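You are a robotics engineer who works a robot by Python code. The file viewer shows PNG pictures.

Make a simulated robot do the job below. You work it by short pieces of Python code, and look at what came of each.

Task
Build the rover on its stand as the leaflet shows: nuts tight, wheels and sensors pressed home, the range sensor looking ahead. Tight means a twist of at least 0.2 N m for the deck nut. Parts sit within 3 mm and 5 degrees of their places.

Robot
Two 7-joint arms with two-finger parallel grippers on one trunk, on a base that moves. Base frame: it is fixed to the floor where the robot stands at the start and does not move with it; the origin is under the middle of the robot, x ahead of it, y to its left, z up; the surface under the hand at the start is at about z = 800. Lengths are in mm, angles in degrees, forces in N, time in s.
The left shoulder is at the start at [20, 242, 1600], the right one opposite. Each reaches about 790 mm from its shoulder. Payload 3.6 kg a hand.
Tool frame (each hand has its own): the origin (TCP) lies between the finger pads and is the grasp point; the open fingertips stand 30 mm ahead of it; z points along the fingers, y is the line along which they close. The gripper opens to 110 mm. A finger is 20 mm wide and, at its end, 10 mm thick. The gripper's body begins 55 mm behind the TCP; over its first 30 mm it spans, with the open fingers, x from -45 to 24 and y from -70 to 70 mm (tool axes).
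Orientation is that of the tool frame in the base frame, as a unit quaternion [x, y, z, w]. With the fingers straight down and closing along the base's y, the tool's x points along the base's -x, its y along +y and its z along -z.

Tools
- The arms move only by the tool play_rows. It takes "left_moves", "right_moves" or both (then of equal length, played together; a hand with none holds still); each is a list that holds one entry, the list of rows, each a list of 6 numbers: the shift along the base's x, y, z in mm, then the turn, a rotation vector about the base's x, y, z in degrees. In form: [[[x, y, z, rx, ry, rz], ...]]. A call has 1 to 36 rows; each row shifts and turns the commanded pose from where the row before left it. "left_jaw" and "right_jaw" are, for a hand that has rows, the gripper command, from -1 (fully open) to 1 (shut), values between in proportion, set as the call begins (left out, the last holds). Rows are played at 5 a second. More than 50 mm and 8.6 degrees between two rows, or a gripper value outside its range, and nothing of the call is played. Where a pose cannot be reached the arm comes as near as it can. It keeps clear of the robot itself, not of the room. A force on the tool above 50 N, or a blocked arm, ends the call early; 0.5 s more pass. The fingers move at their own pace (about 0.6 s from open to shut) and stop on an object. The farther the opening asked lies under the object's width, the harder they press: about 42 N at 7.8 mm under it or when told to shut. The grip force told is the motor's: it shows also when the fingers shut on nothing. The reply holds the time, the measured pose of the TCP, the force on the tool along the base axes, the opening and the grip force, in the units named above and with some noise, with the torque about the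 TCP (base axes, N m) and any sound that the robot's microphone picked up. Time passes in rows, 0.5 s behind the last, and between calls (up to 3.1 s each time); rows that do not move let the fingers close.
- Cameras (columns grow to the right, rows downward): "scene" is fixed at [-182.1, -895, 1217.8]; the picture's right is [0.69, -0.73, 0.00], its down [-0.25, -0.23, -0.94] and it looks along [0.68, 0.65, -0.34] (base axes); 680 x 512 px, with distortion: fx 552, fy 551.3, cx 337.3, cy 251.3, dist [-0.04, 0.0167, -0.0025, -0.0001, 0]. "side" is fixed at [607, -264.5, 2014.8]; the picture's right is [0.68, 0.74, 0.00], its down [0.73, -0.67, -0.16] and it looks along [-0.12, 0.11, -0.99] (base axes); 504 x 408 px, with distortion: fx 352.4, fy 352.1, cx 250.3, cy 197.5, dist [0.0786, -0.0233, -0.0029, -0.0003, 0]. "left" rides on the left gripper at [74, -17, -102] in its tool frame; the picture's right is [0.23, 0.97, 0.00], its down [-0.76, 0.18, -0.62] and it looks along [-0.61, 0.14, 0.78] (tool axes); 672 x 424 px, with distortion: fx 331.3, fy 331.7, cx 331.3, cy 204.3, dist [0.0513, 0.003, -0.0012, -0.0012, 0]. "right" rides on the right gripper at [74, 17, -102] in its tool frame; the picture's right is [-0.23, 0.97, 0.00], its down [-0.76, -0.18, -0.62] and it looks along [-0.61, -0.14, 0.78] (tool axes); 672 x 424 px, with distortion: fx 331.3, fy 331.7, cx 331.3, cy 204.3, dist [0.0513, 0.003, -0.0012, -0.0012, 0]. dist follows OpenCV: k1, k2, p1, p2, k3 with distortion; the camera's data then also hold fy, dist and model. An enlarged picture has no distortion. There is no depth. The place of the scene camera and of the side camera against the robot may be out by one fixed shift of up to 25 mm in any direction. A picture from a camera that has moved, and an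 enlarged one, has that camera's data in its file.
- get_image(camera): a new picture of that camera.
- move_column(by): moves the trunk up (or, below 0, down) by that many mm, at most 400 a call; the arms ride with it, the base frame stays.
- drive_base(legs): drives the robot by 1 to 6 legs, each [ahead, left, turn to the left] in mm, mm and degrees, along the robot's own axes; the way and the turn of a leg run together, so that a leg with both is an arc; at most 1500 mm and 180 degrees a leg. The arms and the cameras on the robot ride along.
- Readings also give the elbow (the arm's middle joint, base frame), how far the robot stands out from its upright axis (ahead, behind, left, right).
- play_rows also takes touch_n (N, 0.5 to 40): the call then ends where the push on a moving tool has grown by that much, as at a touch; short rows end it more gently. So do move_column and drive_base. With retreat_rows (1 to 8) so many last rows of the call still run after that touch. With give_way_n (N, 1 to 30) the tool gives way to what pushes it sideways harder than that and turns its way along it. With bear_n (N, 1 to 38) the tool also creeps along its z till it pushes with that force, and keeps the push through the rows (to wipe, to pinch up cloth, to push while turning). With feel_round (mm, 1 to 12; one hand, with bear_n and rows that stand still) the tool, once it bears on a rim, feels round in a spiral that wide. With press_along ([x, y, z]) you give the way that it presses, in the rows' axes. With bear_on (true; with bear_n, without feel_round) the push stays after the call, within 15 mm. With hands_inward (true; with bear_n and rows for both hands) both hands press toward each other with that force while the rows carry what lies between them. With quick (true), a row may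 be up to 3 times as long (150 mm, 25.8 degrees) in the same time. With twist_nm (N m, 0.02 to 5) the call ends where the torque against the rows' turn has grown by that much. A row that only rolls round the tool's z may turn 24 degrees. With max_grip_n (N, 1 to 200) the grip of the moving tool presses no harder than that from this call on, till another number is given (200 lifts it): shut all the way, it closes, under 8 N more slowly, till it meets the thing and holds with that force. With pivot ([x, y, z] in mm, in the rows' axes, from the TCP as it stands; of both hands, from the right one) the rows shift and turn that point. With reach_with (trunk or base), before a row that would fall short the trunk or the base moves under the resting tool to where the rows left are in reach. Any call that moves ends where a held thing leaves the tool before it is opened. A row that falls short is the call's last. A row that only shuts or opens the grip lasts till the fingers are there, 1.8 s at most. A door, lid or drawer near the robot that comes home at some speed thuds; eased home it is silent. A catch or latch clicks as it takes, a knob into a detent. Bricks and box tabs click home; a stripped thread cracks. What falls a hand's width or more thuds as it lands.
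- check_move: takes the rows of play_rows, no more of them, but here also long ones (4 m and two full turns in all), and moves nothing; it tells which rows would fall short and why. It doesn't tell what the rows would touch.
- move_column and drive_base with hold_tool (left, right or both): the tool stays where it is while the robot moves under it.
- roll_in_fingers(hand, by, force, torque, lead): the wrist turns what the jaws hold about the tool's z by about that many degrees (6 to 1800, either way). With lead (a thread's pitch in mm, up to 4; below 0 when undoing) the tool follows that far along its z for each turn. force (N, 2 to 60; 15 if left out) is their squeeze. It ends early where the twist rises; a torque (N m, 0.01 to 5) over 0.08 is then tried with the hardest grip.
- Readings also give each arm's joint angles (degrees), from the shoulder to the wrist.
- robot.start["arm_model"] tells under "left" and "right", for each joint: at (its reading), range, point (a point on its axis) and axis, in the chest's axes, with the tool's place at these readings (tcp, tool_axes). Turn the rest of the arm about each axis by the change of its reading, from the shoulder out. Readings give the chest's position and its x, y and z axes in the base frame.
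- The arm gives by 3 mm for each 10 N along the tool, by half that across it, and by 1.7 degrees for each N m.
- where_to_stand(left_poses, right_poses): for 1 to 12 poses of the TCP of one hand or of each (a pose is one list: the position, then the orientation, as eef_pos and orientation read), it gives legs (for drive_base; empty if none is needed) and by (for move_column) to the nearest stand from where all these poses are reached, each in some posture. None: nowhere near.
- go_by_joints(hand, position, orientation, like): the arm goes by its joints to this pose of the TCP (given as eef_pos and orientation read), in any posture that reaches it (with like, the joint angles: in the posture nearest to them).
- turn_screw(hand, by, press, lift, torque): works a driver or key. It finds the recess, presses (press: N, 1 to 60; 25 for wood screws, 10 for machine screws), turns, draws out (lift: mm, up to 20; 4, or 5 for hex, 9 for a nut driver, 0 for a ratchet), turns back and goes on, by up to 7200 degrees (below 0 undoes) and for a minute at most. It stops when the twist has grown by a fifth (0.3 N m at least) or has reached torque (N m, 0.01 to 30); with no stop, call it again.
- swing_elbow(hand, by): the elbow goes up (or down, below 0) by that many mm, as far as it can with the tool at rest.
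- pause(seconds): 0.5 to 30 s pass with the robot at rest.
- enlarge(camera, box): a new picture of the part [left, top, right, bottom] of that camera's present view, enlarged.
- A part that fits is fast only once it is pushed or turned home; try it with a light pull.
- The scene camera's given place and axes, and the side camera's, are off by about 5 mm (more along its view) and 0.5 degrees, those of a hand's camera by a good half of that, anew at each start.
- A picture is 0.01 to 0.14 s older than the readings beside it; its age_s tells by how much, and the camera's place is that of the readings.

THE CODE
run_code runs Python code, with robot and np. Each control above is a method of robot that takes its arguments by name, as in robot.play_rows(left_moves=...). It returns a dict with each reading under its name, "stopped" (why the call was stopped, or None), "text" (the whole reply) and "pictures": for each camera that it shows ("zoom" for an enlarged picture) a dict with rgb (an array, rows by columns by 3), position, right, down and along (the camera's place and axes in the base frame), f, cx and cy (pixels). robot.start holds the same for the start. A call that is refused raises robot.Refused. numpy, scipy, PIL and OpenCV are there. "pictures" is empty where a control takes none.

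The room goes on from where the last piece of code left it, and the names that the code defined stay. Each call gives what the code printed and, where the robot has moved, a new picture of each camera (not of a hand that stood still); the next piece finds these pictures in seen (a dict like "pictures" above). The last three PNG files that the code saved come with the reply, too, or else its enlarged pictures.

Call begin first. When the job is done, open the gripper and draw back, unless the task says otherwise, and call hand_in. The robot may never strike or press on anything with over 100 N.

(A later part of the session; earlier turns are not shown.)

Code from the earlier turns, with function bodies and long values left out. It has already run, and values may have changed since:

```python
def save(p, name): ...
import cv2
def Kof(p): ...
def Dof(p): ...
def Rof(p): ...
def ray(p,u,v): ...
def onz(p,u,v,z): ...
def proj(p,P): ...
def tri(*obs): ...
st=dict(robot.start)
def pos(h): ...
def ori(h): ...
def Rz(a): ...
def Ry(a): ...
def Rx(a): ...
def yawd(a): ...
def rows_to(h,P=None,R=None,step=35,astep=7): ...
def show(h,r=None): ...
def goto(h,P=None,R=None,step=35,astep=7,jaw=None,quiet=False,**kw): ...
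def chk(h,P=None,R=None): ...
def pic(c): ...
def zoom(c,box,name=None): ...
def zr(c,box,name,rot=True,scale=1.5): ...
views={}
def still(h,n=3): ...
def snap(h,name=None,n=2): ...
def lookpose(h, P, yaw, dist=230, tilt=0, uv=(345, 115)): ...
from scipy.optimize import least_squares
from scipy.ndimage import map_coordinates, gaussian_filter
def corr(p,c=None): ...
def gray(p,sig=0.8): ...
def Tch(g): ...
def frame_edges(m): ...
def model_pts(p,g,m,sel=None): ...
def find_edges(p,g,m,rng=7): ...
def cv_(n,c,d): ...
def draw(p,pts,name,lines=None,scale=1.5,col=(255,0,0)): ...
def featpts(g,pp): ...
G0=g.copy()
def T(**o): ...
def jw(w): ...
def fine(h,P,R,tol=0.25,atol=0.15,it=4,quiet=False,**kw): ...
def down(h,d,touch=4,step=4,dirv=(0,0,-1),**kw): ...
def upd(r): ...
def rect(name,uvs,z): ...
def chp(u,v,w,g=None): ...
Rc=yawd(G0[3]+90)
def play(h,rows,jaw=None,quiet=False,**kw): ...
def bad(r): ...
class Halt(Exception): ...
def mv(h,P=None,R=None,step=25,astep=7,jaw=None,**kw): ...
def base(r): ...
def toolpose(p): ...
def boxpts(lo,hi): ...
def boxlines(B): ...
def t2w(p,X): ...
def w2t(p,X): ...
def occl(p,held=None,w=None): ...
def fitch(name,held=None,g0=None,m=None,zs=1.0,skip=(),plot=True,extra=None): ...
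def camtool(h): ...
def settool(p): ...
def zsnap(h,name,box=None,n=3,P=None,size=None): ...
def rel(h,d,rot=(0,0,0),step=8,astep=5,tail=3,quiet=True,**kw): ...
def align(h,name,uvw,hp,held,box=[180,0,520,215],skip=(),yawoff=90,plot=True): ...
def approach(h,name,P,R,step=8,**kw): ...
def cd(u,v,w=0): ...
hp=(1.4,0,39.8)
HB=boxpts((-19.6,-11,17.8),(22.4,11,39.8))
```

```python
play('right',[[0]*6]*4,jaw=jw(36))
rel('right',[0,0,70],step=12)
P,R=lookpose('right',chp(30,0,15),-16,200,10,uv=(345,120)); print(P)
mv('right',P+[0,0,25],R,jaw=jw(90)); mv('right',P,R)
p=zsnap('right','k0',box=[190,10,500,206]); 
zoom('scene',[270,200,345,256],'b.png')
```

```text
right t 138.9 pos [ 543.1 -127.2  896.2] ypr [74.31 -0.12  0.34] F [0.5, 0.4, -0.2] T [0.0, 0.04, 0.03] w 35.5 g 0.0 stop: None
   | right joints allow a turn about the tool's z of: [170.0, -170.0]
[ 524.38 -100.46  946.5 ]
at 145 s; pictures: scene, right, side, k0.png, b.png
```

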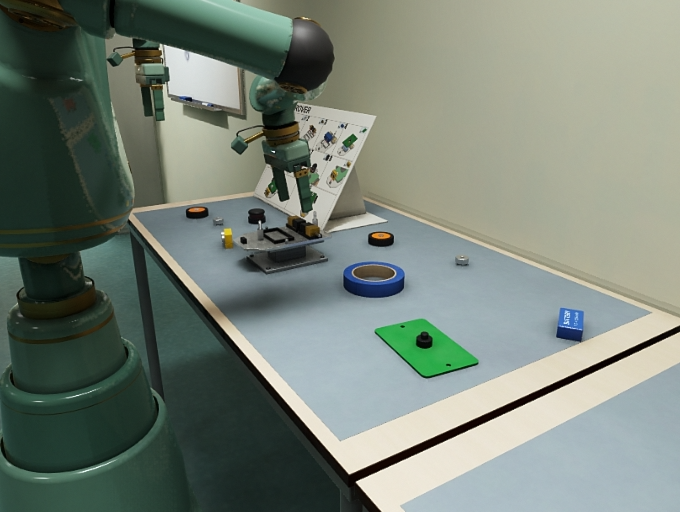

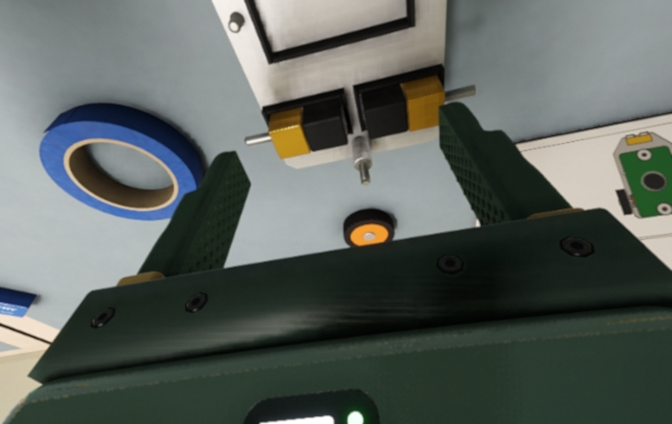

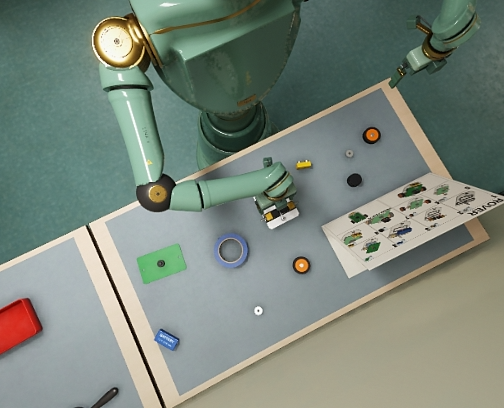

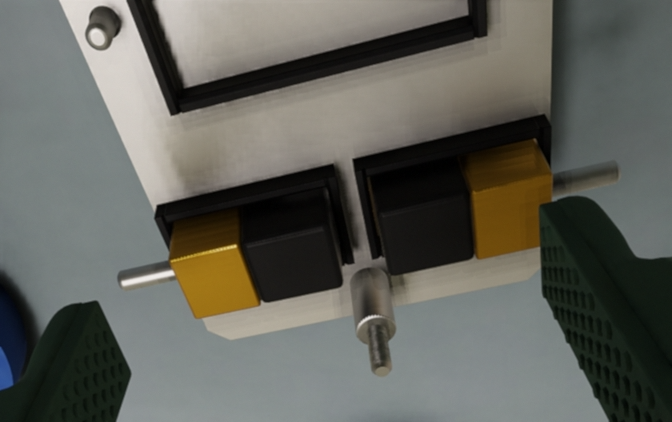

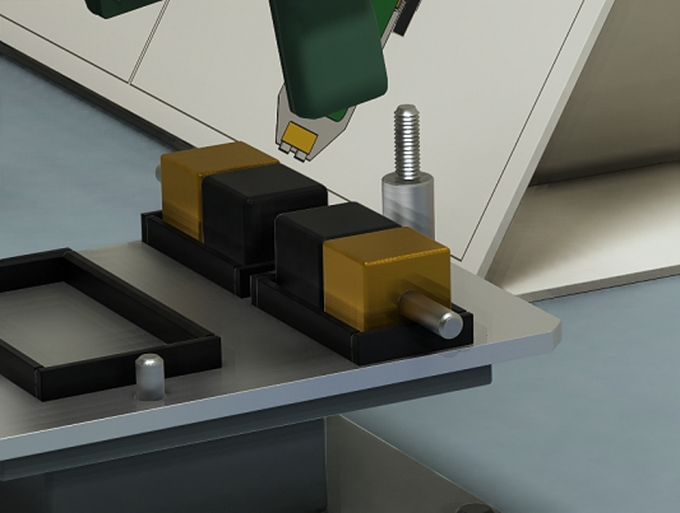

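```python
mv('right',[470,-200,1000],yawd(-16),jaw=-1)
def wts(h,*poses):
    rr=robot.where_to_stand(**{h+'_poses':[list(map(float,P))+list(R.as_quat()) for P,R in poses]}); print(rr['legs'],rr['by'])
wts('right',([603,-644,840],yawd(-60)),([590,-630,920],yawd(-60)))
wts('right',([735,-374,840],yawd(0)),([730,-374,920],yawd(0)))
wts('right',([724,-171,830],yawd(0)),([724,-171,920],yawd(0)))
zr('side',[130,305,210,370],'a.png',rot=False,scale=1)
sc=pic('scene')
for u,v in [(134,215),(125,235),(100,252),(85,275),(96,295),(112,330),(120,355),(140,385),(160,410),(172,450),(188,500)]:
    o,d=ray(sc,u,v); o=o-[111+17,69+10,18]; t=-(o[:2]@d[:2])/(d[:2]@d[:2]); P=o+t*d; print((u,v),'r',round(np.hypot(*P[:2])),'z',round(P[2]))
```

```text
[[75.0, -225.0, 0.0], [0.0, 0.0, 30.0]] -100.0
[[75.0, -75.0, 0.0], [0.0, 0.0, 30.0]] -100.0
[[0.0, 0.0, 30.0]] -200.0
(134, 215) r 143 z 928
(125, 235) r 123 z 892
(100, 252) r 77 z 865
(85, 275) r 46 z 825
(96, 295) r 59 z 783
(112, 330) r 76 z 707
(120, 355) r 83 z 652
(140, 385) r 111 z 578
(160, 410) r 142 z 513
(172, 450) r 155 z 410
(188, 500) r 175 z 269
at 147 s; pictures: scene, right, side, a.png
```

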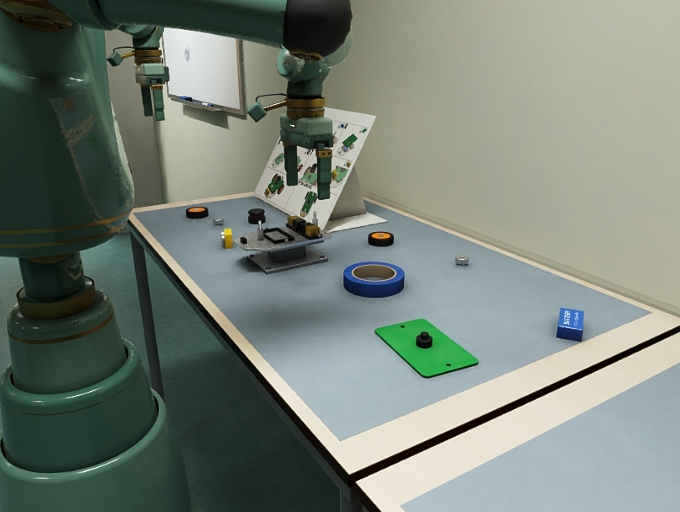

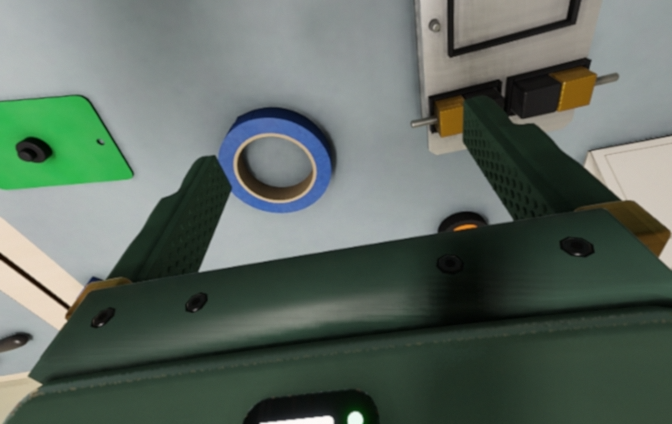

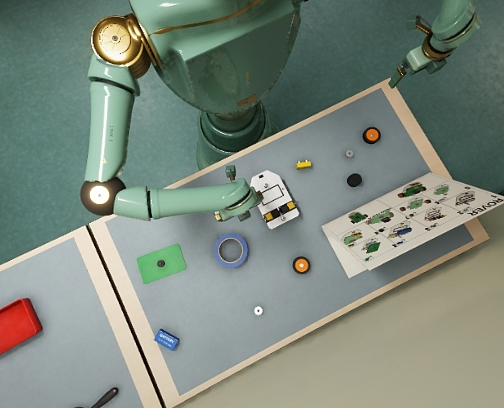

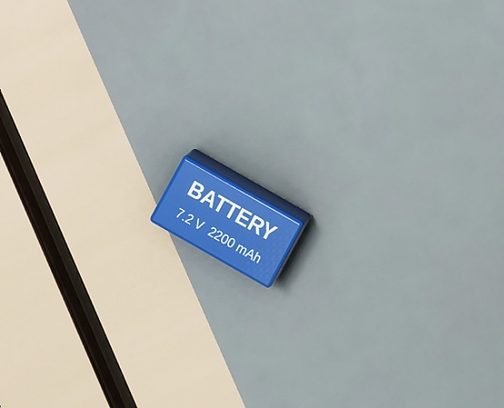

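```python
r=upd(robot.drive_base(legs=[[45,-270,0],[0,0,28]])); base(r)
Pb=np.array([602,-645,820.])
for i,(yaw,d) in enumerate([(19,220),(-60,210)]):
    P,R=lookpose('right',Pb,yaw,d,0); print(P)
    if i==0: mv('right',P+[0,0,50],R,step=35)
    mv('right',P,R); zsnap('right',f'b{i}',P=Pb,size=240); show('right')
```

```text
base [77.7, -205.7, 11.9] chest [102.3, -199.0, 1298.6] stop None
right t 150.3 pos [ 524.5 -270.1 1002. ] ypr [12.17  0.02 -0.23] F [-1.0, 0.3, -0.1] T [-0.01, 0.01, 0.01] w 109.8 g 0.1 stop: None
left t 150.3 pos [ 283.3  292.4 1080.2] ypr [12.4  0.   0. ] F [0.4, -0.3, 0.2] T [0.0, 0.02, -0.02] w 109.9 g 0.1 stop: None
[ 591.49 -654.58  919.72]
right t 155.1 pos [ 589.5 -652.4  922.1] ypr [19.11  0.11  0.02] F [-0.9, 0.5, -0.3] T [0.0, 0.0, 0.04] w 109.8 g 0.0 stop: None
[ 592.12 -640.2   910.55]
right t 158.6 pos [ 591.7 -639.8  908.6] ypr [-60.16  -0.31  -0.08] F [0.4, 0.0, -0.1] T [0.01, -0.02, 0.0] w 109.8 g 0.1 stop: None
at 159 s; pictures: scene, right, left, side, b0.png, b1.png
```

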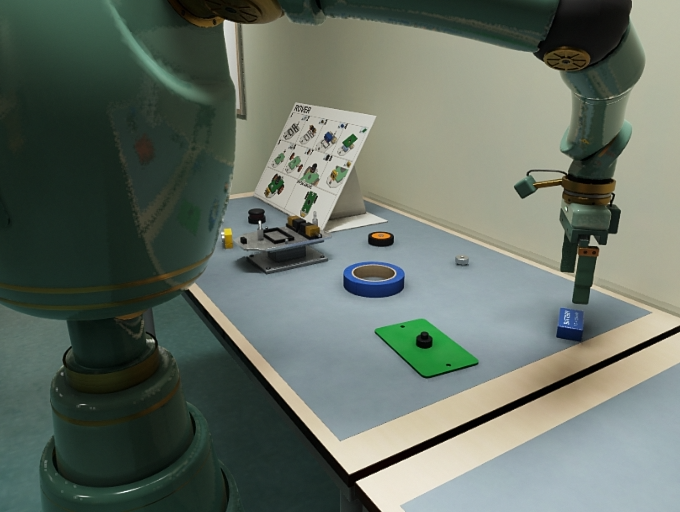

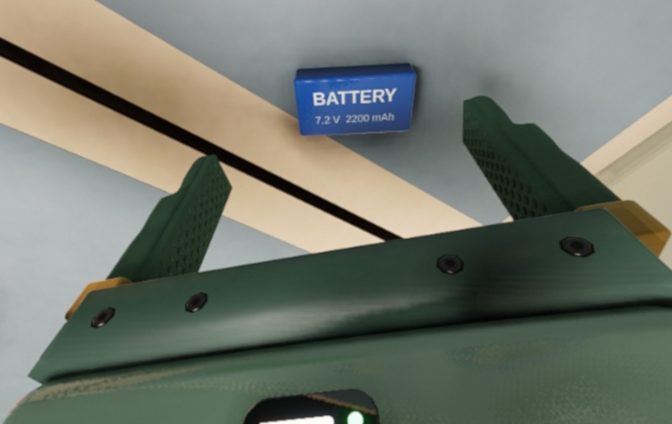

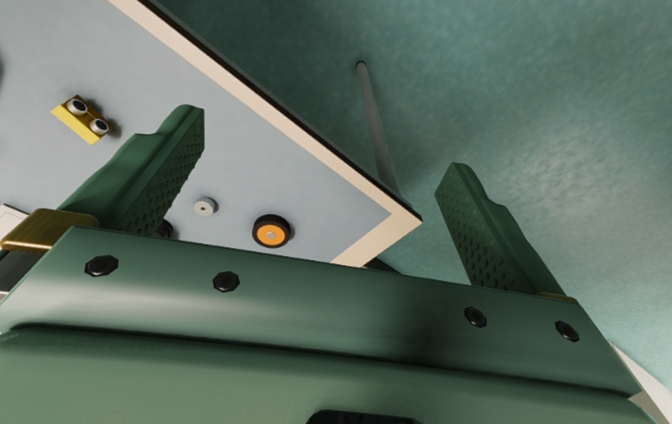

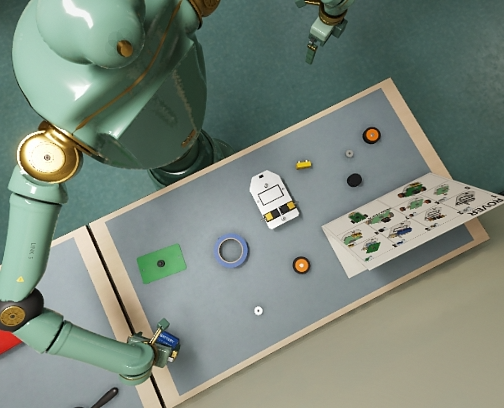

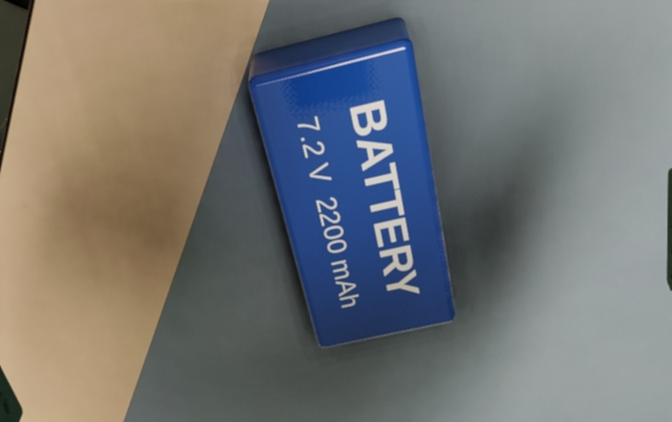

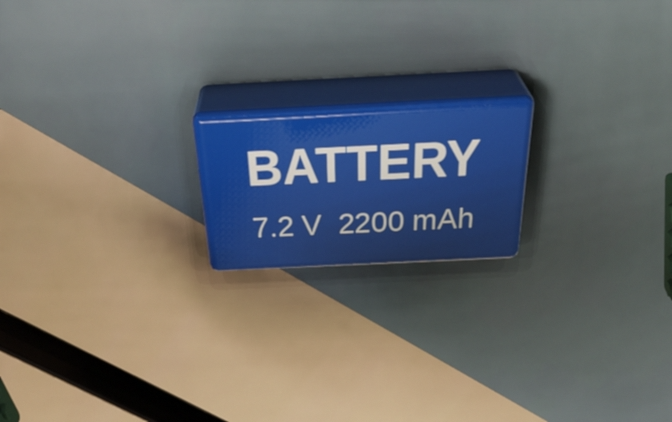

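```python
A=[T(b1=a,b0=b) for a,b in [((191,113),(411,38)),((535,95),(456,322)),((519,257),(319,349)),((212,271),(247,78)),((248,151),(385,100)),((473,228),(343,307))]]
for a in A: print(a)
zb=np.mean([a[0][2] for a in A])
Cb,ab,Q=rect('b1',[(191,113),(535,95),(519,257),(212,271)],zb)
rect('b0',[(411,38),(456,322),(319,349),(247,78)],zb)
Rb=yawd(ab-90)
approach('right','b1',[Cb[0],Cb[1],868],Rb,jaw=jw(92))
rel('right',[0,0,-28],step=5,touch_n=4)
p=zsnap('right','g1',box=[200,50,500,239],n=0); show('right')
```

```text
(array([ 566.07, -636.67,  819.3 ]), [0.07, 0.07])
(array([ 630.79, -613.63,  819.94]), [0.07, 0.07])
(array([ 642.88, -646.88,  819.1 ]), [0.07, 0.07])
(array([ 578.01, -670.  ,  818.42]), [0.27, 0.27])
(array([ 578.79, -640.26,  820.72]), [0.26, 0.26])
(array([ 629.52, -642.63,  820.74]), [0.37, 0.37])
centre [ 604.46 -641.59  819.7 ] sides [35.06 68.61 35.1  68.44] yaw 19.49 -70.03
centre [ 604.18 -641.76  819.7 ] sides [35.08 69.06 35.23 68.99] yaw 19.48 -70.98
right t 162.5 pos [ 604.5 -640.1  841.7] ypr [-70.46   0.07   0.09] F [-0.8, -1.0, -0.6] T [0.0, 0.0, 0.01] w 91.5 g 0.1 stop: None
at 163 s; pictures: scene, right, side, g1.png
```

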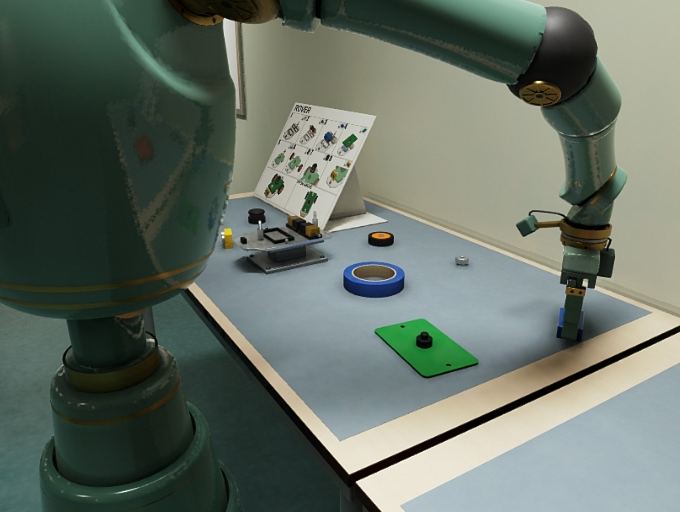

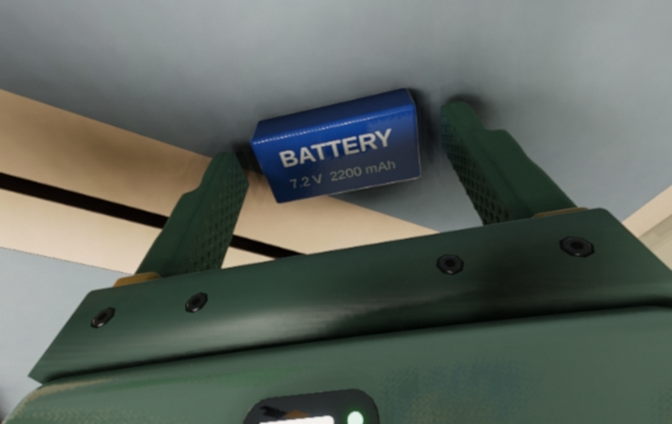

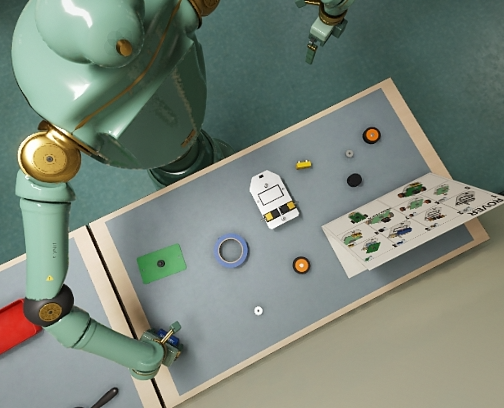

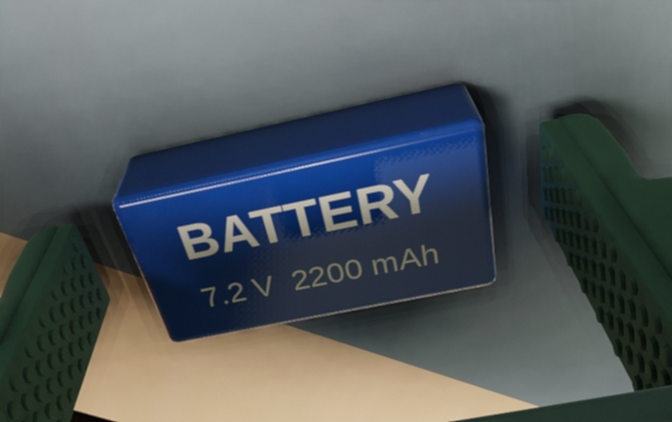

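```python
rel('right',[0,-0.5,-0.7],tail=1)
play('right',[[0]*6]*6,jaw=1,max_grip_n=35)
p=zsnap('right','g2',box=[200,50,500,239],n=0); print(p['tcp'])
rel('right',[0,0,130],step=20)
mv('right',[520,-380,990],yawd(12),step=25)
r=upd(robot.drive_base(legs=[[0,0,-28],[-25,250,0]])); base(r)
```

```text
right t 165.2 pos [ 603.9 -640.2  840.7] ypr [-70.46   0.16   0.03] F [-0.7, 0.9, 1.3] T [-0.01, 0.03, -0.04] w 69.6 g 32.9 stop: None
   | right joints allow a turn about the tool's z of: [80.0, -270.0]
[ 605.22 -642.61  840.4 ]
base [114.7, 36.5, -15.6] chest [143.3, 31.5, 1297.4] stop None
right t 174.0 pos [ 431.1 -320.   990.6] ypr [-15.63  -0.14  -0.21] F [-0.1, 0.4, -1.3] T [-0.01, 0.02, -0.03] w 69.6 g 32.4 stop: None
left t 174.0 pos [ 530.3  384.5 1079.8] ypr [-15.17  -0.11   0.02] F [-0.4, 0.1, -1.5] T [-0.02, -0.01, 0.04] w 109.9 g 0.0 stop: None
at 174 s; pictures: scene, right, left, side, g2.png
```

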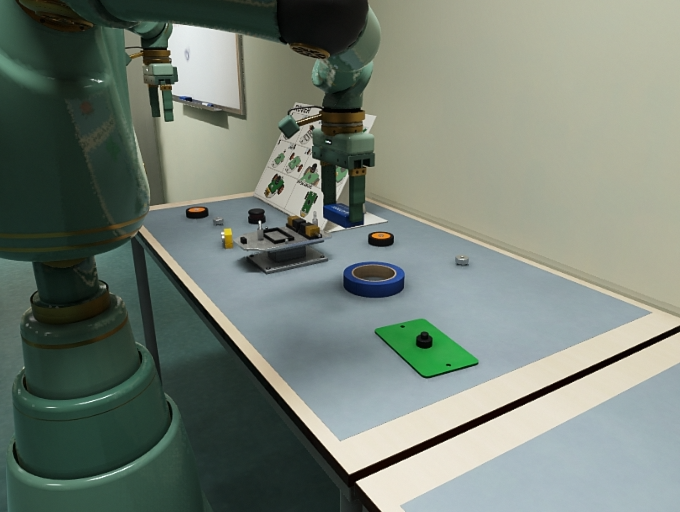

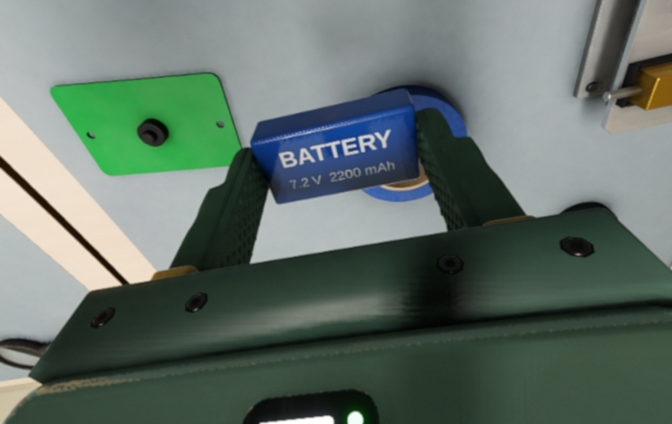

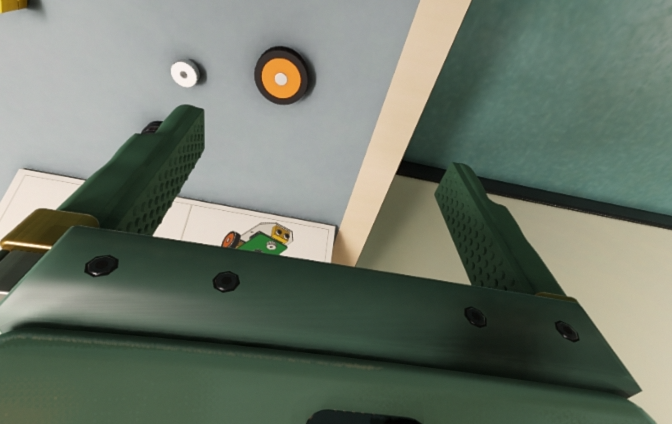

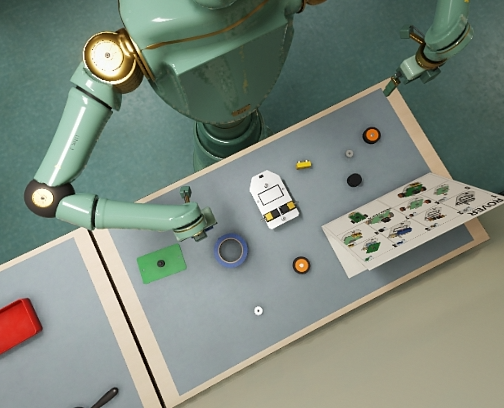

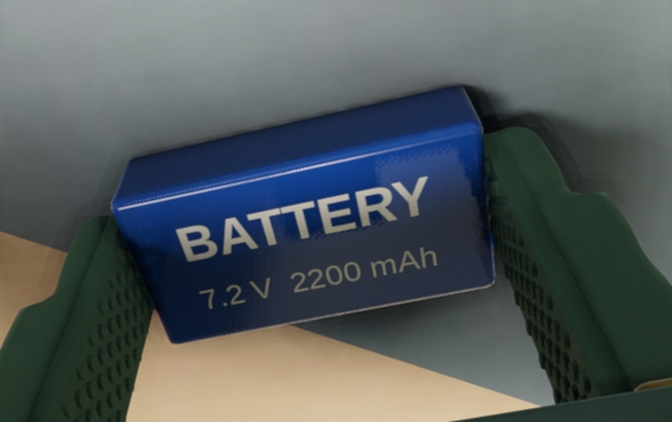

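```python
def fit_held(name,model,uvs,x0=(0,0,20,0)):
    p=corr(views[name]); model=np.array(model,float)
    f=lambda x:(proj(p,t2w(p,Rz(x[3]).apply(model)+x[:3]))-np.array(uvs)).ravel()
    s=least_squares(f,x0); print('held',s.x,'res',s.fun); return s.x
a,b=17.55,34.4
x=fit_held('g2',[(a,-b,0.5),(a,b,0.5),(-a,b,0.5),(-a,-b,0.5),(a,-b,19.5),(a,b,19.5)],[(110,205),(484,122),(497,286),(171,346),(129,158),(463,84)])
hp=(x[0],x[1],x[2]+20); HB=boxpts((x[0]-18,x[1]-35,x[2]),(x[0]+18,x[1]+35,x[2]+20))
Rb=yawd(G0[3])
mv('right',chp(-27.9,0,125),Rb); still('right',2)
mv('right',chp(-27.9,0,92),Rb,step=10); still('right',3)
d,w=align('right','g3',(-27.89,0,0),hp,HB,box=[170,0,520,221],skip=(1,2),yawoff=0)
```

```text
held [-0.87  0.27 21.12  0.18] res [ 0.19 -1.81 -0.7   0.09 -0.56  0.3   0.83  0.56 -0.8   1.41  1.12 -0.33]
chassis [518.27 -91.91 853.87 -15.76] d [0.43 0.43 0.06 0.05] n 23 rms 0.57
to go [ -0.19  -0.02 -50.02] turn [-0.21 -0.31  0.34]
at 179 s; pictures: scene, right, side, g3.png, g3o.png
```

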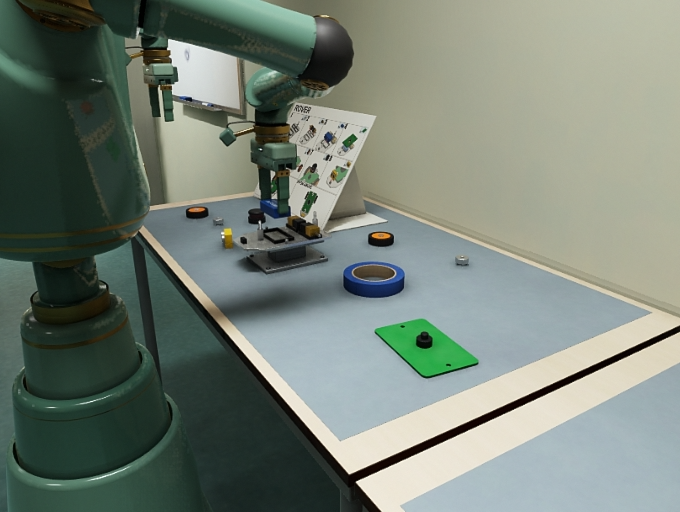

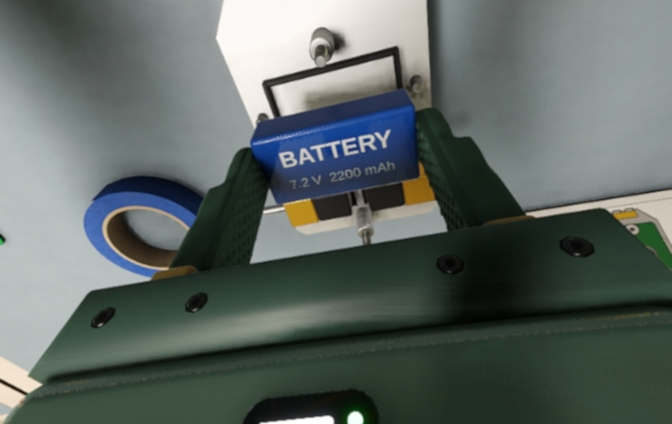

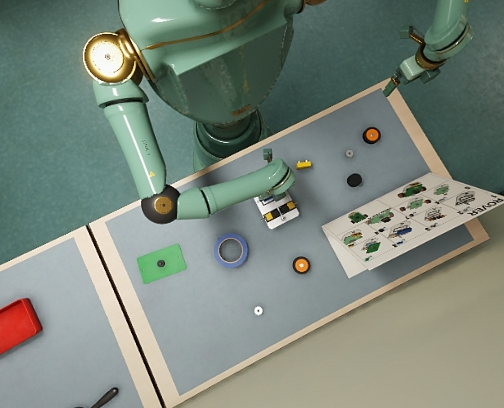

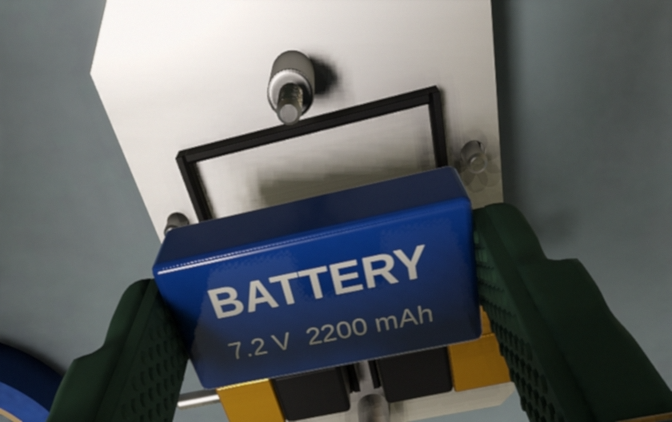

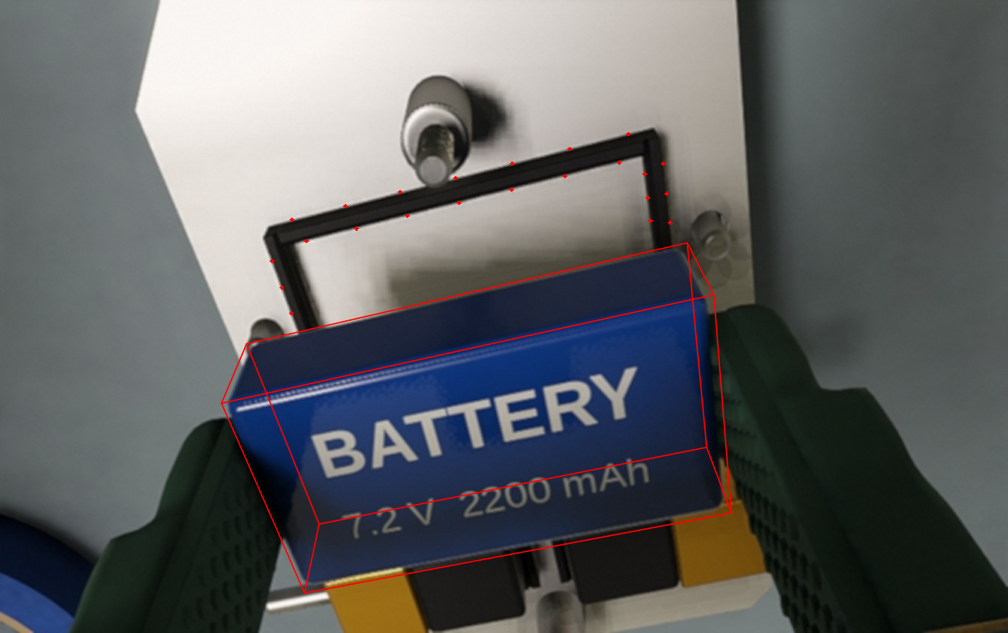

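```python
rel('right',d+[0,0,11],(0,0,w[2]),step=5,touch_n=5)
d,w=align('right','g4',(-27.89,0,0),hp,HB,box=[170,0,520,221],skip=(1,2),yawoff=0,plot=False)
rel('right',[d[0],d[1],0],tail=2)
r=down('right',14,touch=4,step=1)
d,w=align('right','g4',(-27.89,0,0),hp,HB,box=[170,0,520,221],skip=(1,2),yawoff=0,plot=False)
zoom('scene',[240,200,315,256],'b.png')
```

```text
chassis [517.31 -91.38 853.74 -15.7 ] d [-0.54  0.96 -0.06  0.11] n 15 rms 0.53
to go [ -1.63   0.48 -10.14] turn [-0.38 -0.05 -0.1 ]
right t 185.0 pos [489.  -82.6 895.7] ypr [-15.63   0.18   0.44] F [0.0, 0.1, -1.3] T [-0.02, -0.02, -0.02] w 69.6 g 32.8 stop: stopped in row 12 (right hand): the force on the tool changed by as much as was asked; the commanded pose now lies on the row's line, as far along as the tool got
   | right joints allow a turn about the tool's z of: [60.0, -280.0]
   | stopped in row 12 (right hand): the force on the tool changed by as much as was asked; the commanded pose now lies on the row's line, as far along as the tool got
chassis [517.11 -92.25 853.85 -15.68] d [-0.73  0.08  0.04  0.14] n 8 rms 0.2
to go [-0.32  0.28 -1.05] turn [-0.48  0.02 -0.12]
at 185 s; pictures: scene, right, side, g4.png, b.png
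```

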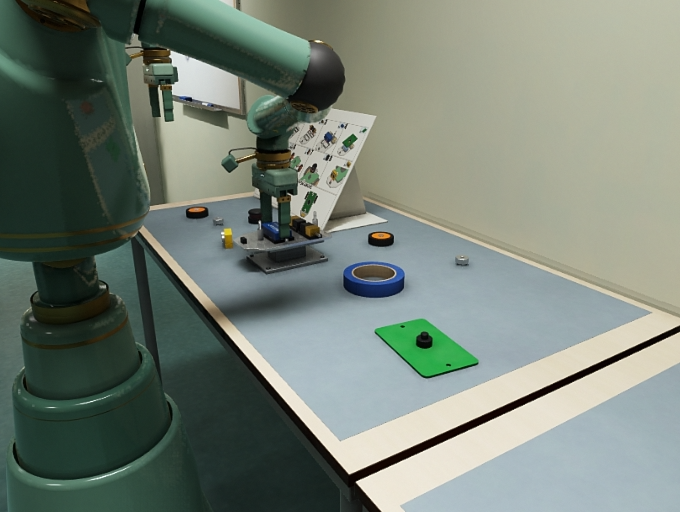

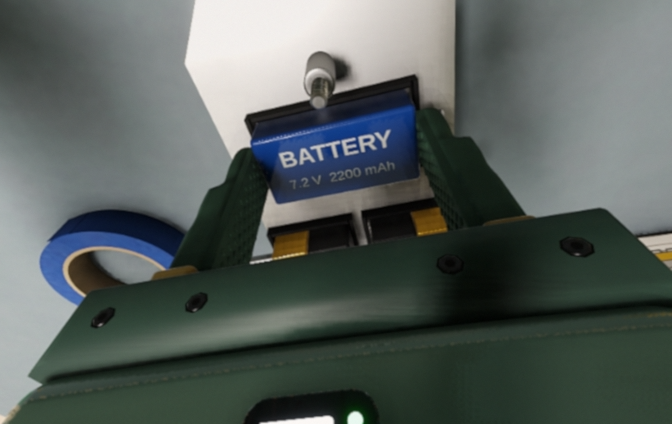

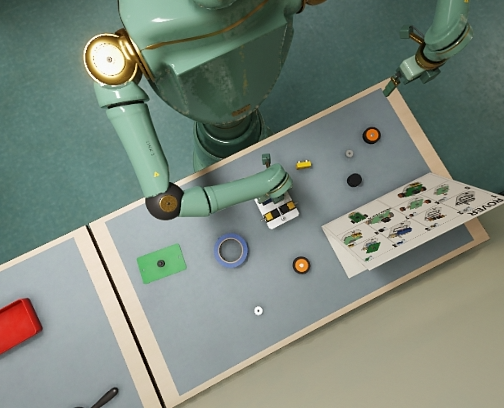

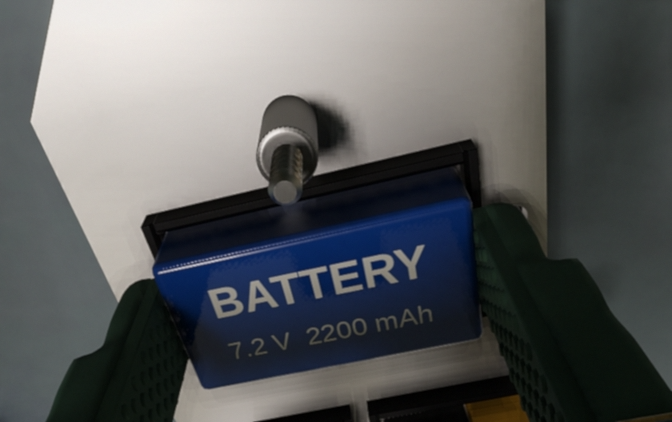

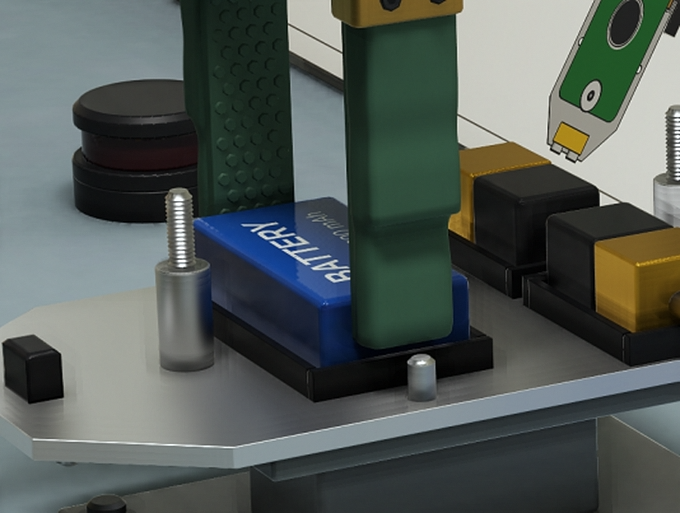

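```python
play('right',[[0]*6]*4,jaw=jw(84))
rel('right',[0,0,75],step=12)
P,R=lookpose('right',chp(-10,0,10),-16,260,5,uv=(345,115)); print(P)
mv('right',P,R,jaw=-1); zsnap('right','k1',box=[170,0,520,221])
P,R=lookpose('right',chp(-15,0,10),74,250,10,uv=(345,115)); print(P)
mv('right',P,R); zsnap('right','k2',box=[130,0,570,278])
Pd=np.array([409,-507,803.])
P,R=lookpose('right',Pd,-28,250,0); print(P)
mv('right',[470,-300,990],yawd(20),step=35); mv('right',P,R,step=35); zsnap('right','d0',box=[170,0,520,221])
```

```text
right t 186.2 pos [489.7 -82.2 896.2] ypr [-15.63   0.29   0.42] F [0.3, 0.4, 0.9] T [0.03, 0.01, -0.02] w 84.4 g 0.0 stop: None
   | right joints allow a turn about the tool's z of: [60.0, -280.0]
[468.16 -81.83 997.17]
[ 494.48 -134.2   984.78]
[ 385.07 -498.9   930.23]
at 198 s; pictures: scene, right, side, k1.png, k2.png, d0.png
```

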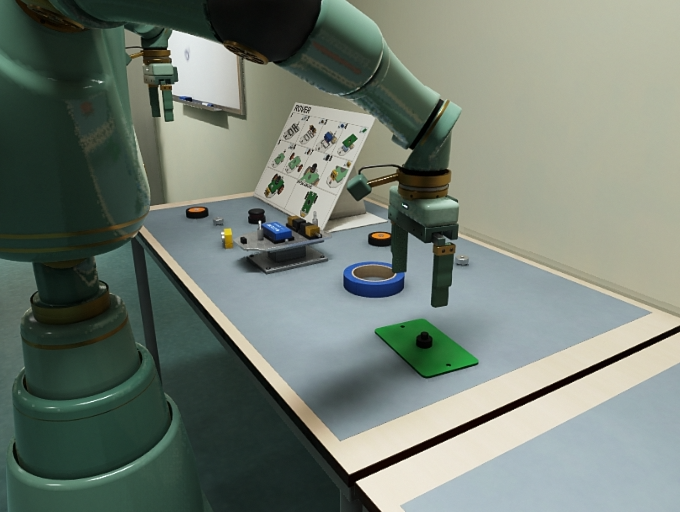

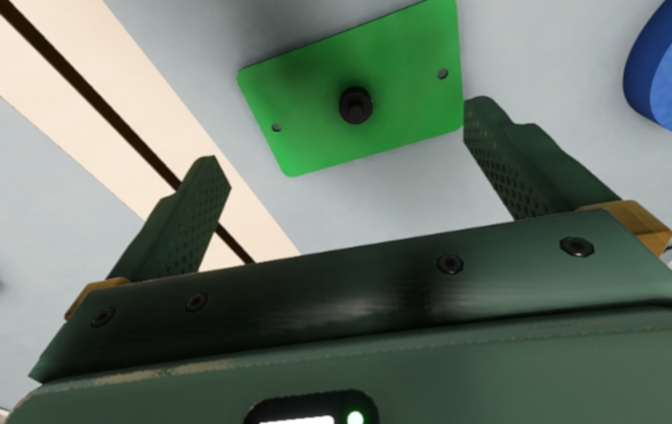

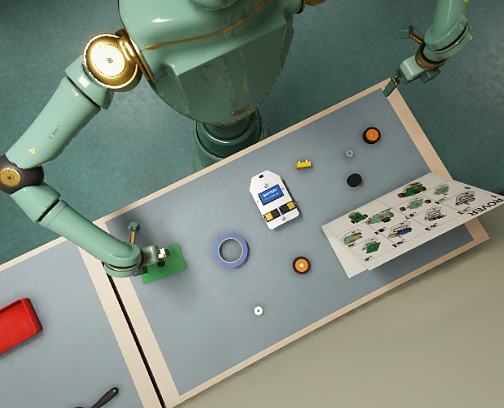

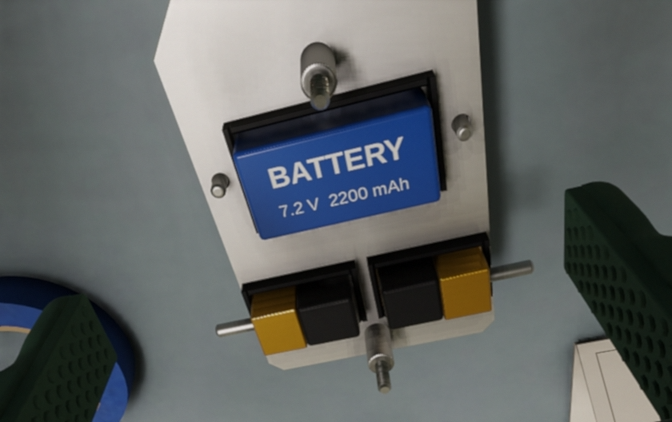

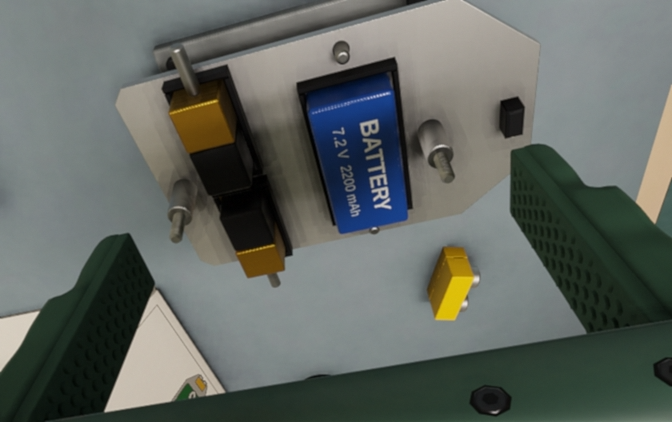

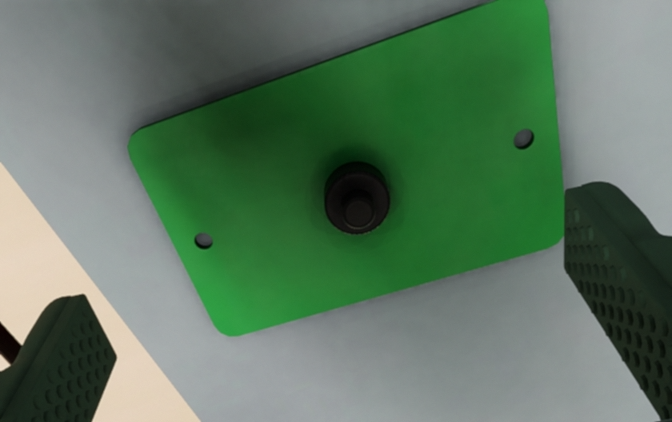

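```python
def w2c(X,g=None):
    o,R=Tch(G0 if g is None else g); return (np.array(X)-o)@R
for nm,o in {'axleR':dict(k1=(217,331),k2=(178,52)),'axleL':dict(k1=(533,266),k2=(276,284)),'fs':dict(k1=(320,102),k2=(448,177)),'rs':dict(k1=(384,388),k2=(176,238))}.items():
    X,e=T(**o); print(nm,w2c(X),e)
def ellipse_of(mask):
    cs,_=cv2.findContours(mask.astype(np.uint8),cv2.RETR_LIST,cv2.CHAIN_APPROX_NONE); return cs
def hole(p,uv,z,rad=16):
    # sub-pixel outline of a non-green spot in the green deck, put on the plane z
    I=p['rgb'].astype(float); Gn=gaussian_filter((I[...,1]-(I[...,0]+I[...,2])/2),0.7); pts=[]
    for a in np.linspace(0,2*np.pi,36,endpoint=False):
        s_=np.arange(0,rad,.2); xy=np.array(uv)+s_[:,None]*[np.cos(a),np.sin(a)]; v=map_coordinates(Gn,xy[:,::-1].T,order=1)
        k=np.gradient(v).argmax(); pts.append(onz(p,*xy[k],z))
    return circfit(np.array(pts))
def circfit(P):
    s=least_squares(lambda x:np.linalg.norm(P[:,:2]-x[:2],axis=1)-x[2],[*P[:,:2].mean(0),P[:,:2].std()*0+4],loss='soft_l1',f_scale=0.2); return np.r_[s.x[:2],P[0,2]],s.x[2],np.std(s.fun)
p=corr(views['d0'])
h1=hole(p,(204,241),803); h2=hole(p,(524,139),803); print(h1,h2)
Cd=(h1[0]+h2[0])/2; dd=h2[0]-h1[0]; ad=np.degrees(np.arctan2(dd[1],dd[0])); print(Cd,np.linalg.norm(dd),ad)
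print(np.linalg.norm(onz(p,324,200,812)-onz(p,391,196,812)), onz(p,357.5,202,817),onz(p,360,213,825))
zoom('scene',[395,315,455,360],'b.png')
```

```text
axleR [ 32.97 -67.6   13.36] [0.91, 0.91]
axleL [34.   69.97  9.52] [0.28, 0.28]
fs [-61.59  -0.35  38.31] [0.07, 0.07]
rs [61.46  0.21 37.83] [0.4, 0.4]
(array([ 384.83, -560.99,  803.  ]), np.float64(3.381383336652695), np.float64(0.1092126609734973)) (array([ 432.41, -447.32,  803.  ]), np.float64(3.412711895893233), np.float64(0.07255413371742521))
[ 408.62 -504.15  803.  ] 123.23449249345718 67.28443374047964
24.044816916368394 [ 407.17 -502.87  817.  ] [ 407.93 -502.97  825.  ]
at 198 s; pictures: b.png
```

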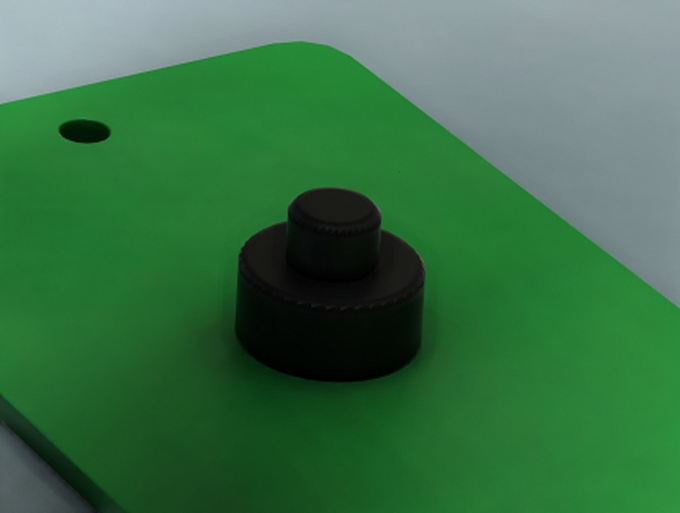

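```python
Rd=yawd(ad-90)
approach('right','d0',[Cd[0],Cd[1],865],Rd,jaw=jw(44),step=12)
rel('right',[0,0,-24],step=5,touch_n=4,tail=0)
r=down('right',12,touch=3,step=1)
p=zsnap('right','g1',box=[150,20,540,266],n=2); print(p['tcp'])
```

```text
right t 203.8 pos [ 408.4 -502.3  834. ] ypr [-22.73  -0.02  -0.11] F [-0.2, -0.1, 1.3] T [0.04, 0.01, 0.03] w 43.9 g 0.2 stop: stopped in row 9 (right hand): the force on the tool changed by as much as was asked; the commanded pose now lies on the row's line, as far along as the tool got
   | right joints allow a turn about the tool's z of: [120.0, -210.0]
   | stopped in row 9 (right hand): the force on the tool changed by as much as was asked; the commanded pose now lies on the row's line, as far along as the tool got
[ 406.68 -503.51  833.54]
at 204 s; pictures: scene, right, side, g1.png
```

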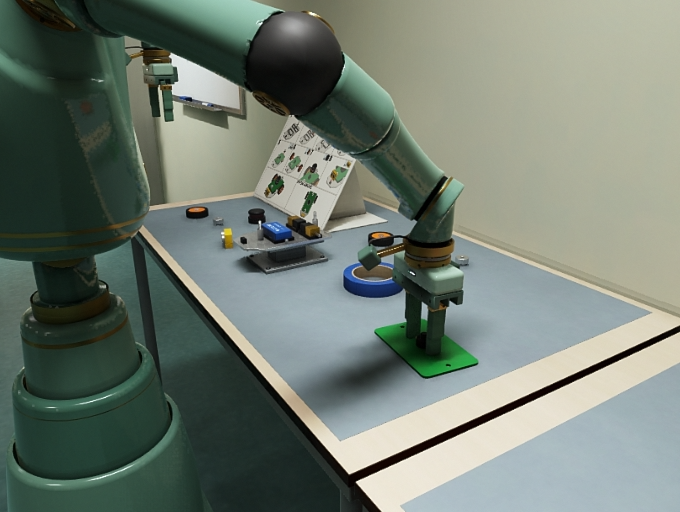

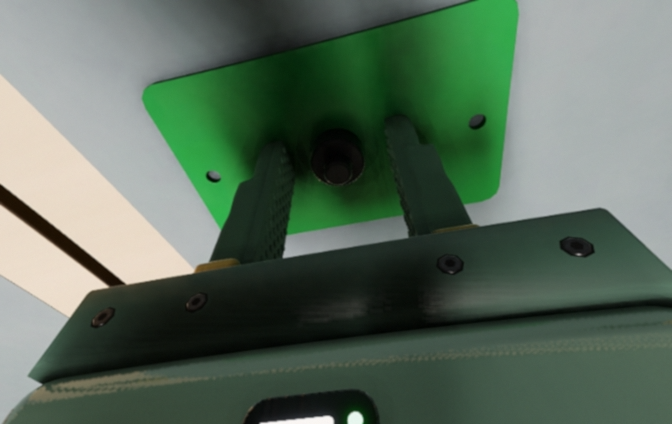

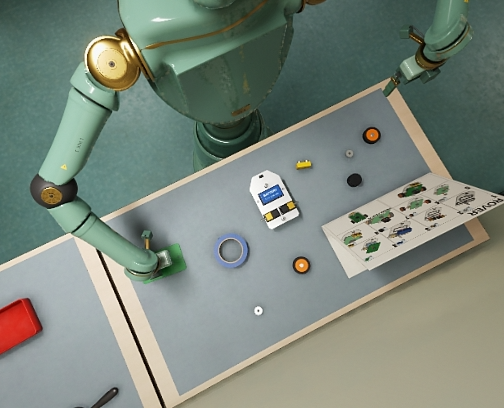

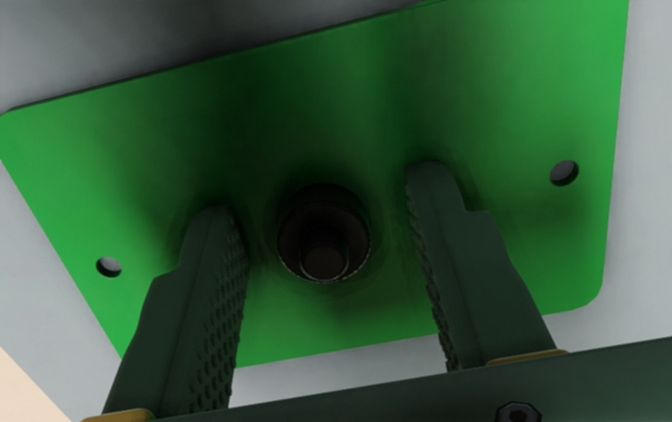

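```python
p=corr(views['g1']); zt=p['tcp'][2]-30.3
h1=hole(p,(109,267),zt,22); h2=hole(p,(564,173),zt,22); print(w2t(p,h1[0]),w2t(p,h2[0]),h1[1:],h2[1:])
c_=(h1[0]+h2[0])/2; d=c_-p['tcp']; rel('right',[d[0],d[1],0.8],tail=2)
play('right',[[0]*6]*6,jaw=1,max_grip_n=45)
BX=[150,20,540,266]
p=zsnap('right','g2',box=BX,n=0)
rel('right',[0,0,20],step=5); rel('right',[0,0,120],step=20)
p=zsnap('right','g3',box=BX,n=0)
mv('right',[480,-280,985],yawd(30),step=25,astep=6)
mv('right',chp(0,0,125),Rc,step=25,astep=6); still('right',2)
mv('right',chp(0,0,95),Rc,step=10)
p=zsnap('right','g4',box=[130,0,560,271]); show('right')
```

```text
[ -0.64 -61.49  30.38] [-0.71 60.9  30.22] (np.float64(3.437307635947721), np.float64(0.0962485089306891)) (np.float64(3.425503089398952), np.float64(0.07817787958089023))
right t 206.5 pos [ 407.7 -502.3  834.5] ypr [-22.73  -0.02  -0.11] F [-0.4, -1.5, 0.5] T [0.05, 0.01, 0.05] w 22.6 g 42.3 stop: None
   | right joints allow a turn about the tool's z of: [130.0, -210.0]
right t 217.1 pos [519.  -91.7 948.5] ypr [74.06  0.23 -0.11] F [0.6, -0.5, -0.9] T [-0.03, 0.0, -0.02] w 22.6 g 41.8 stop: None
at 217 s; pictures: scene, right, side, g2.png, g3.png, g4.png
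```

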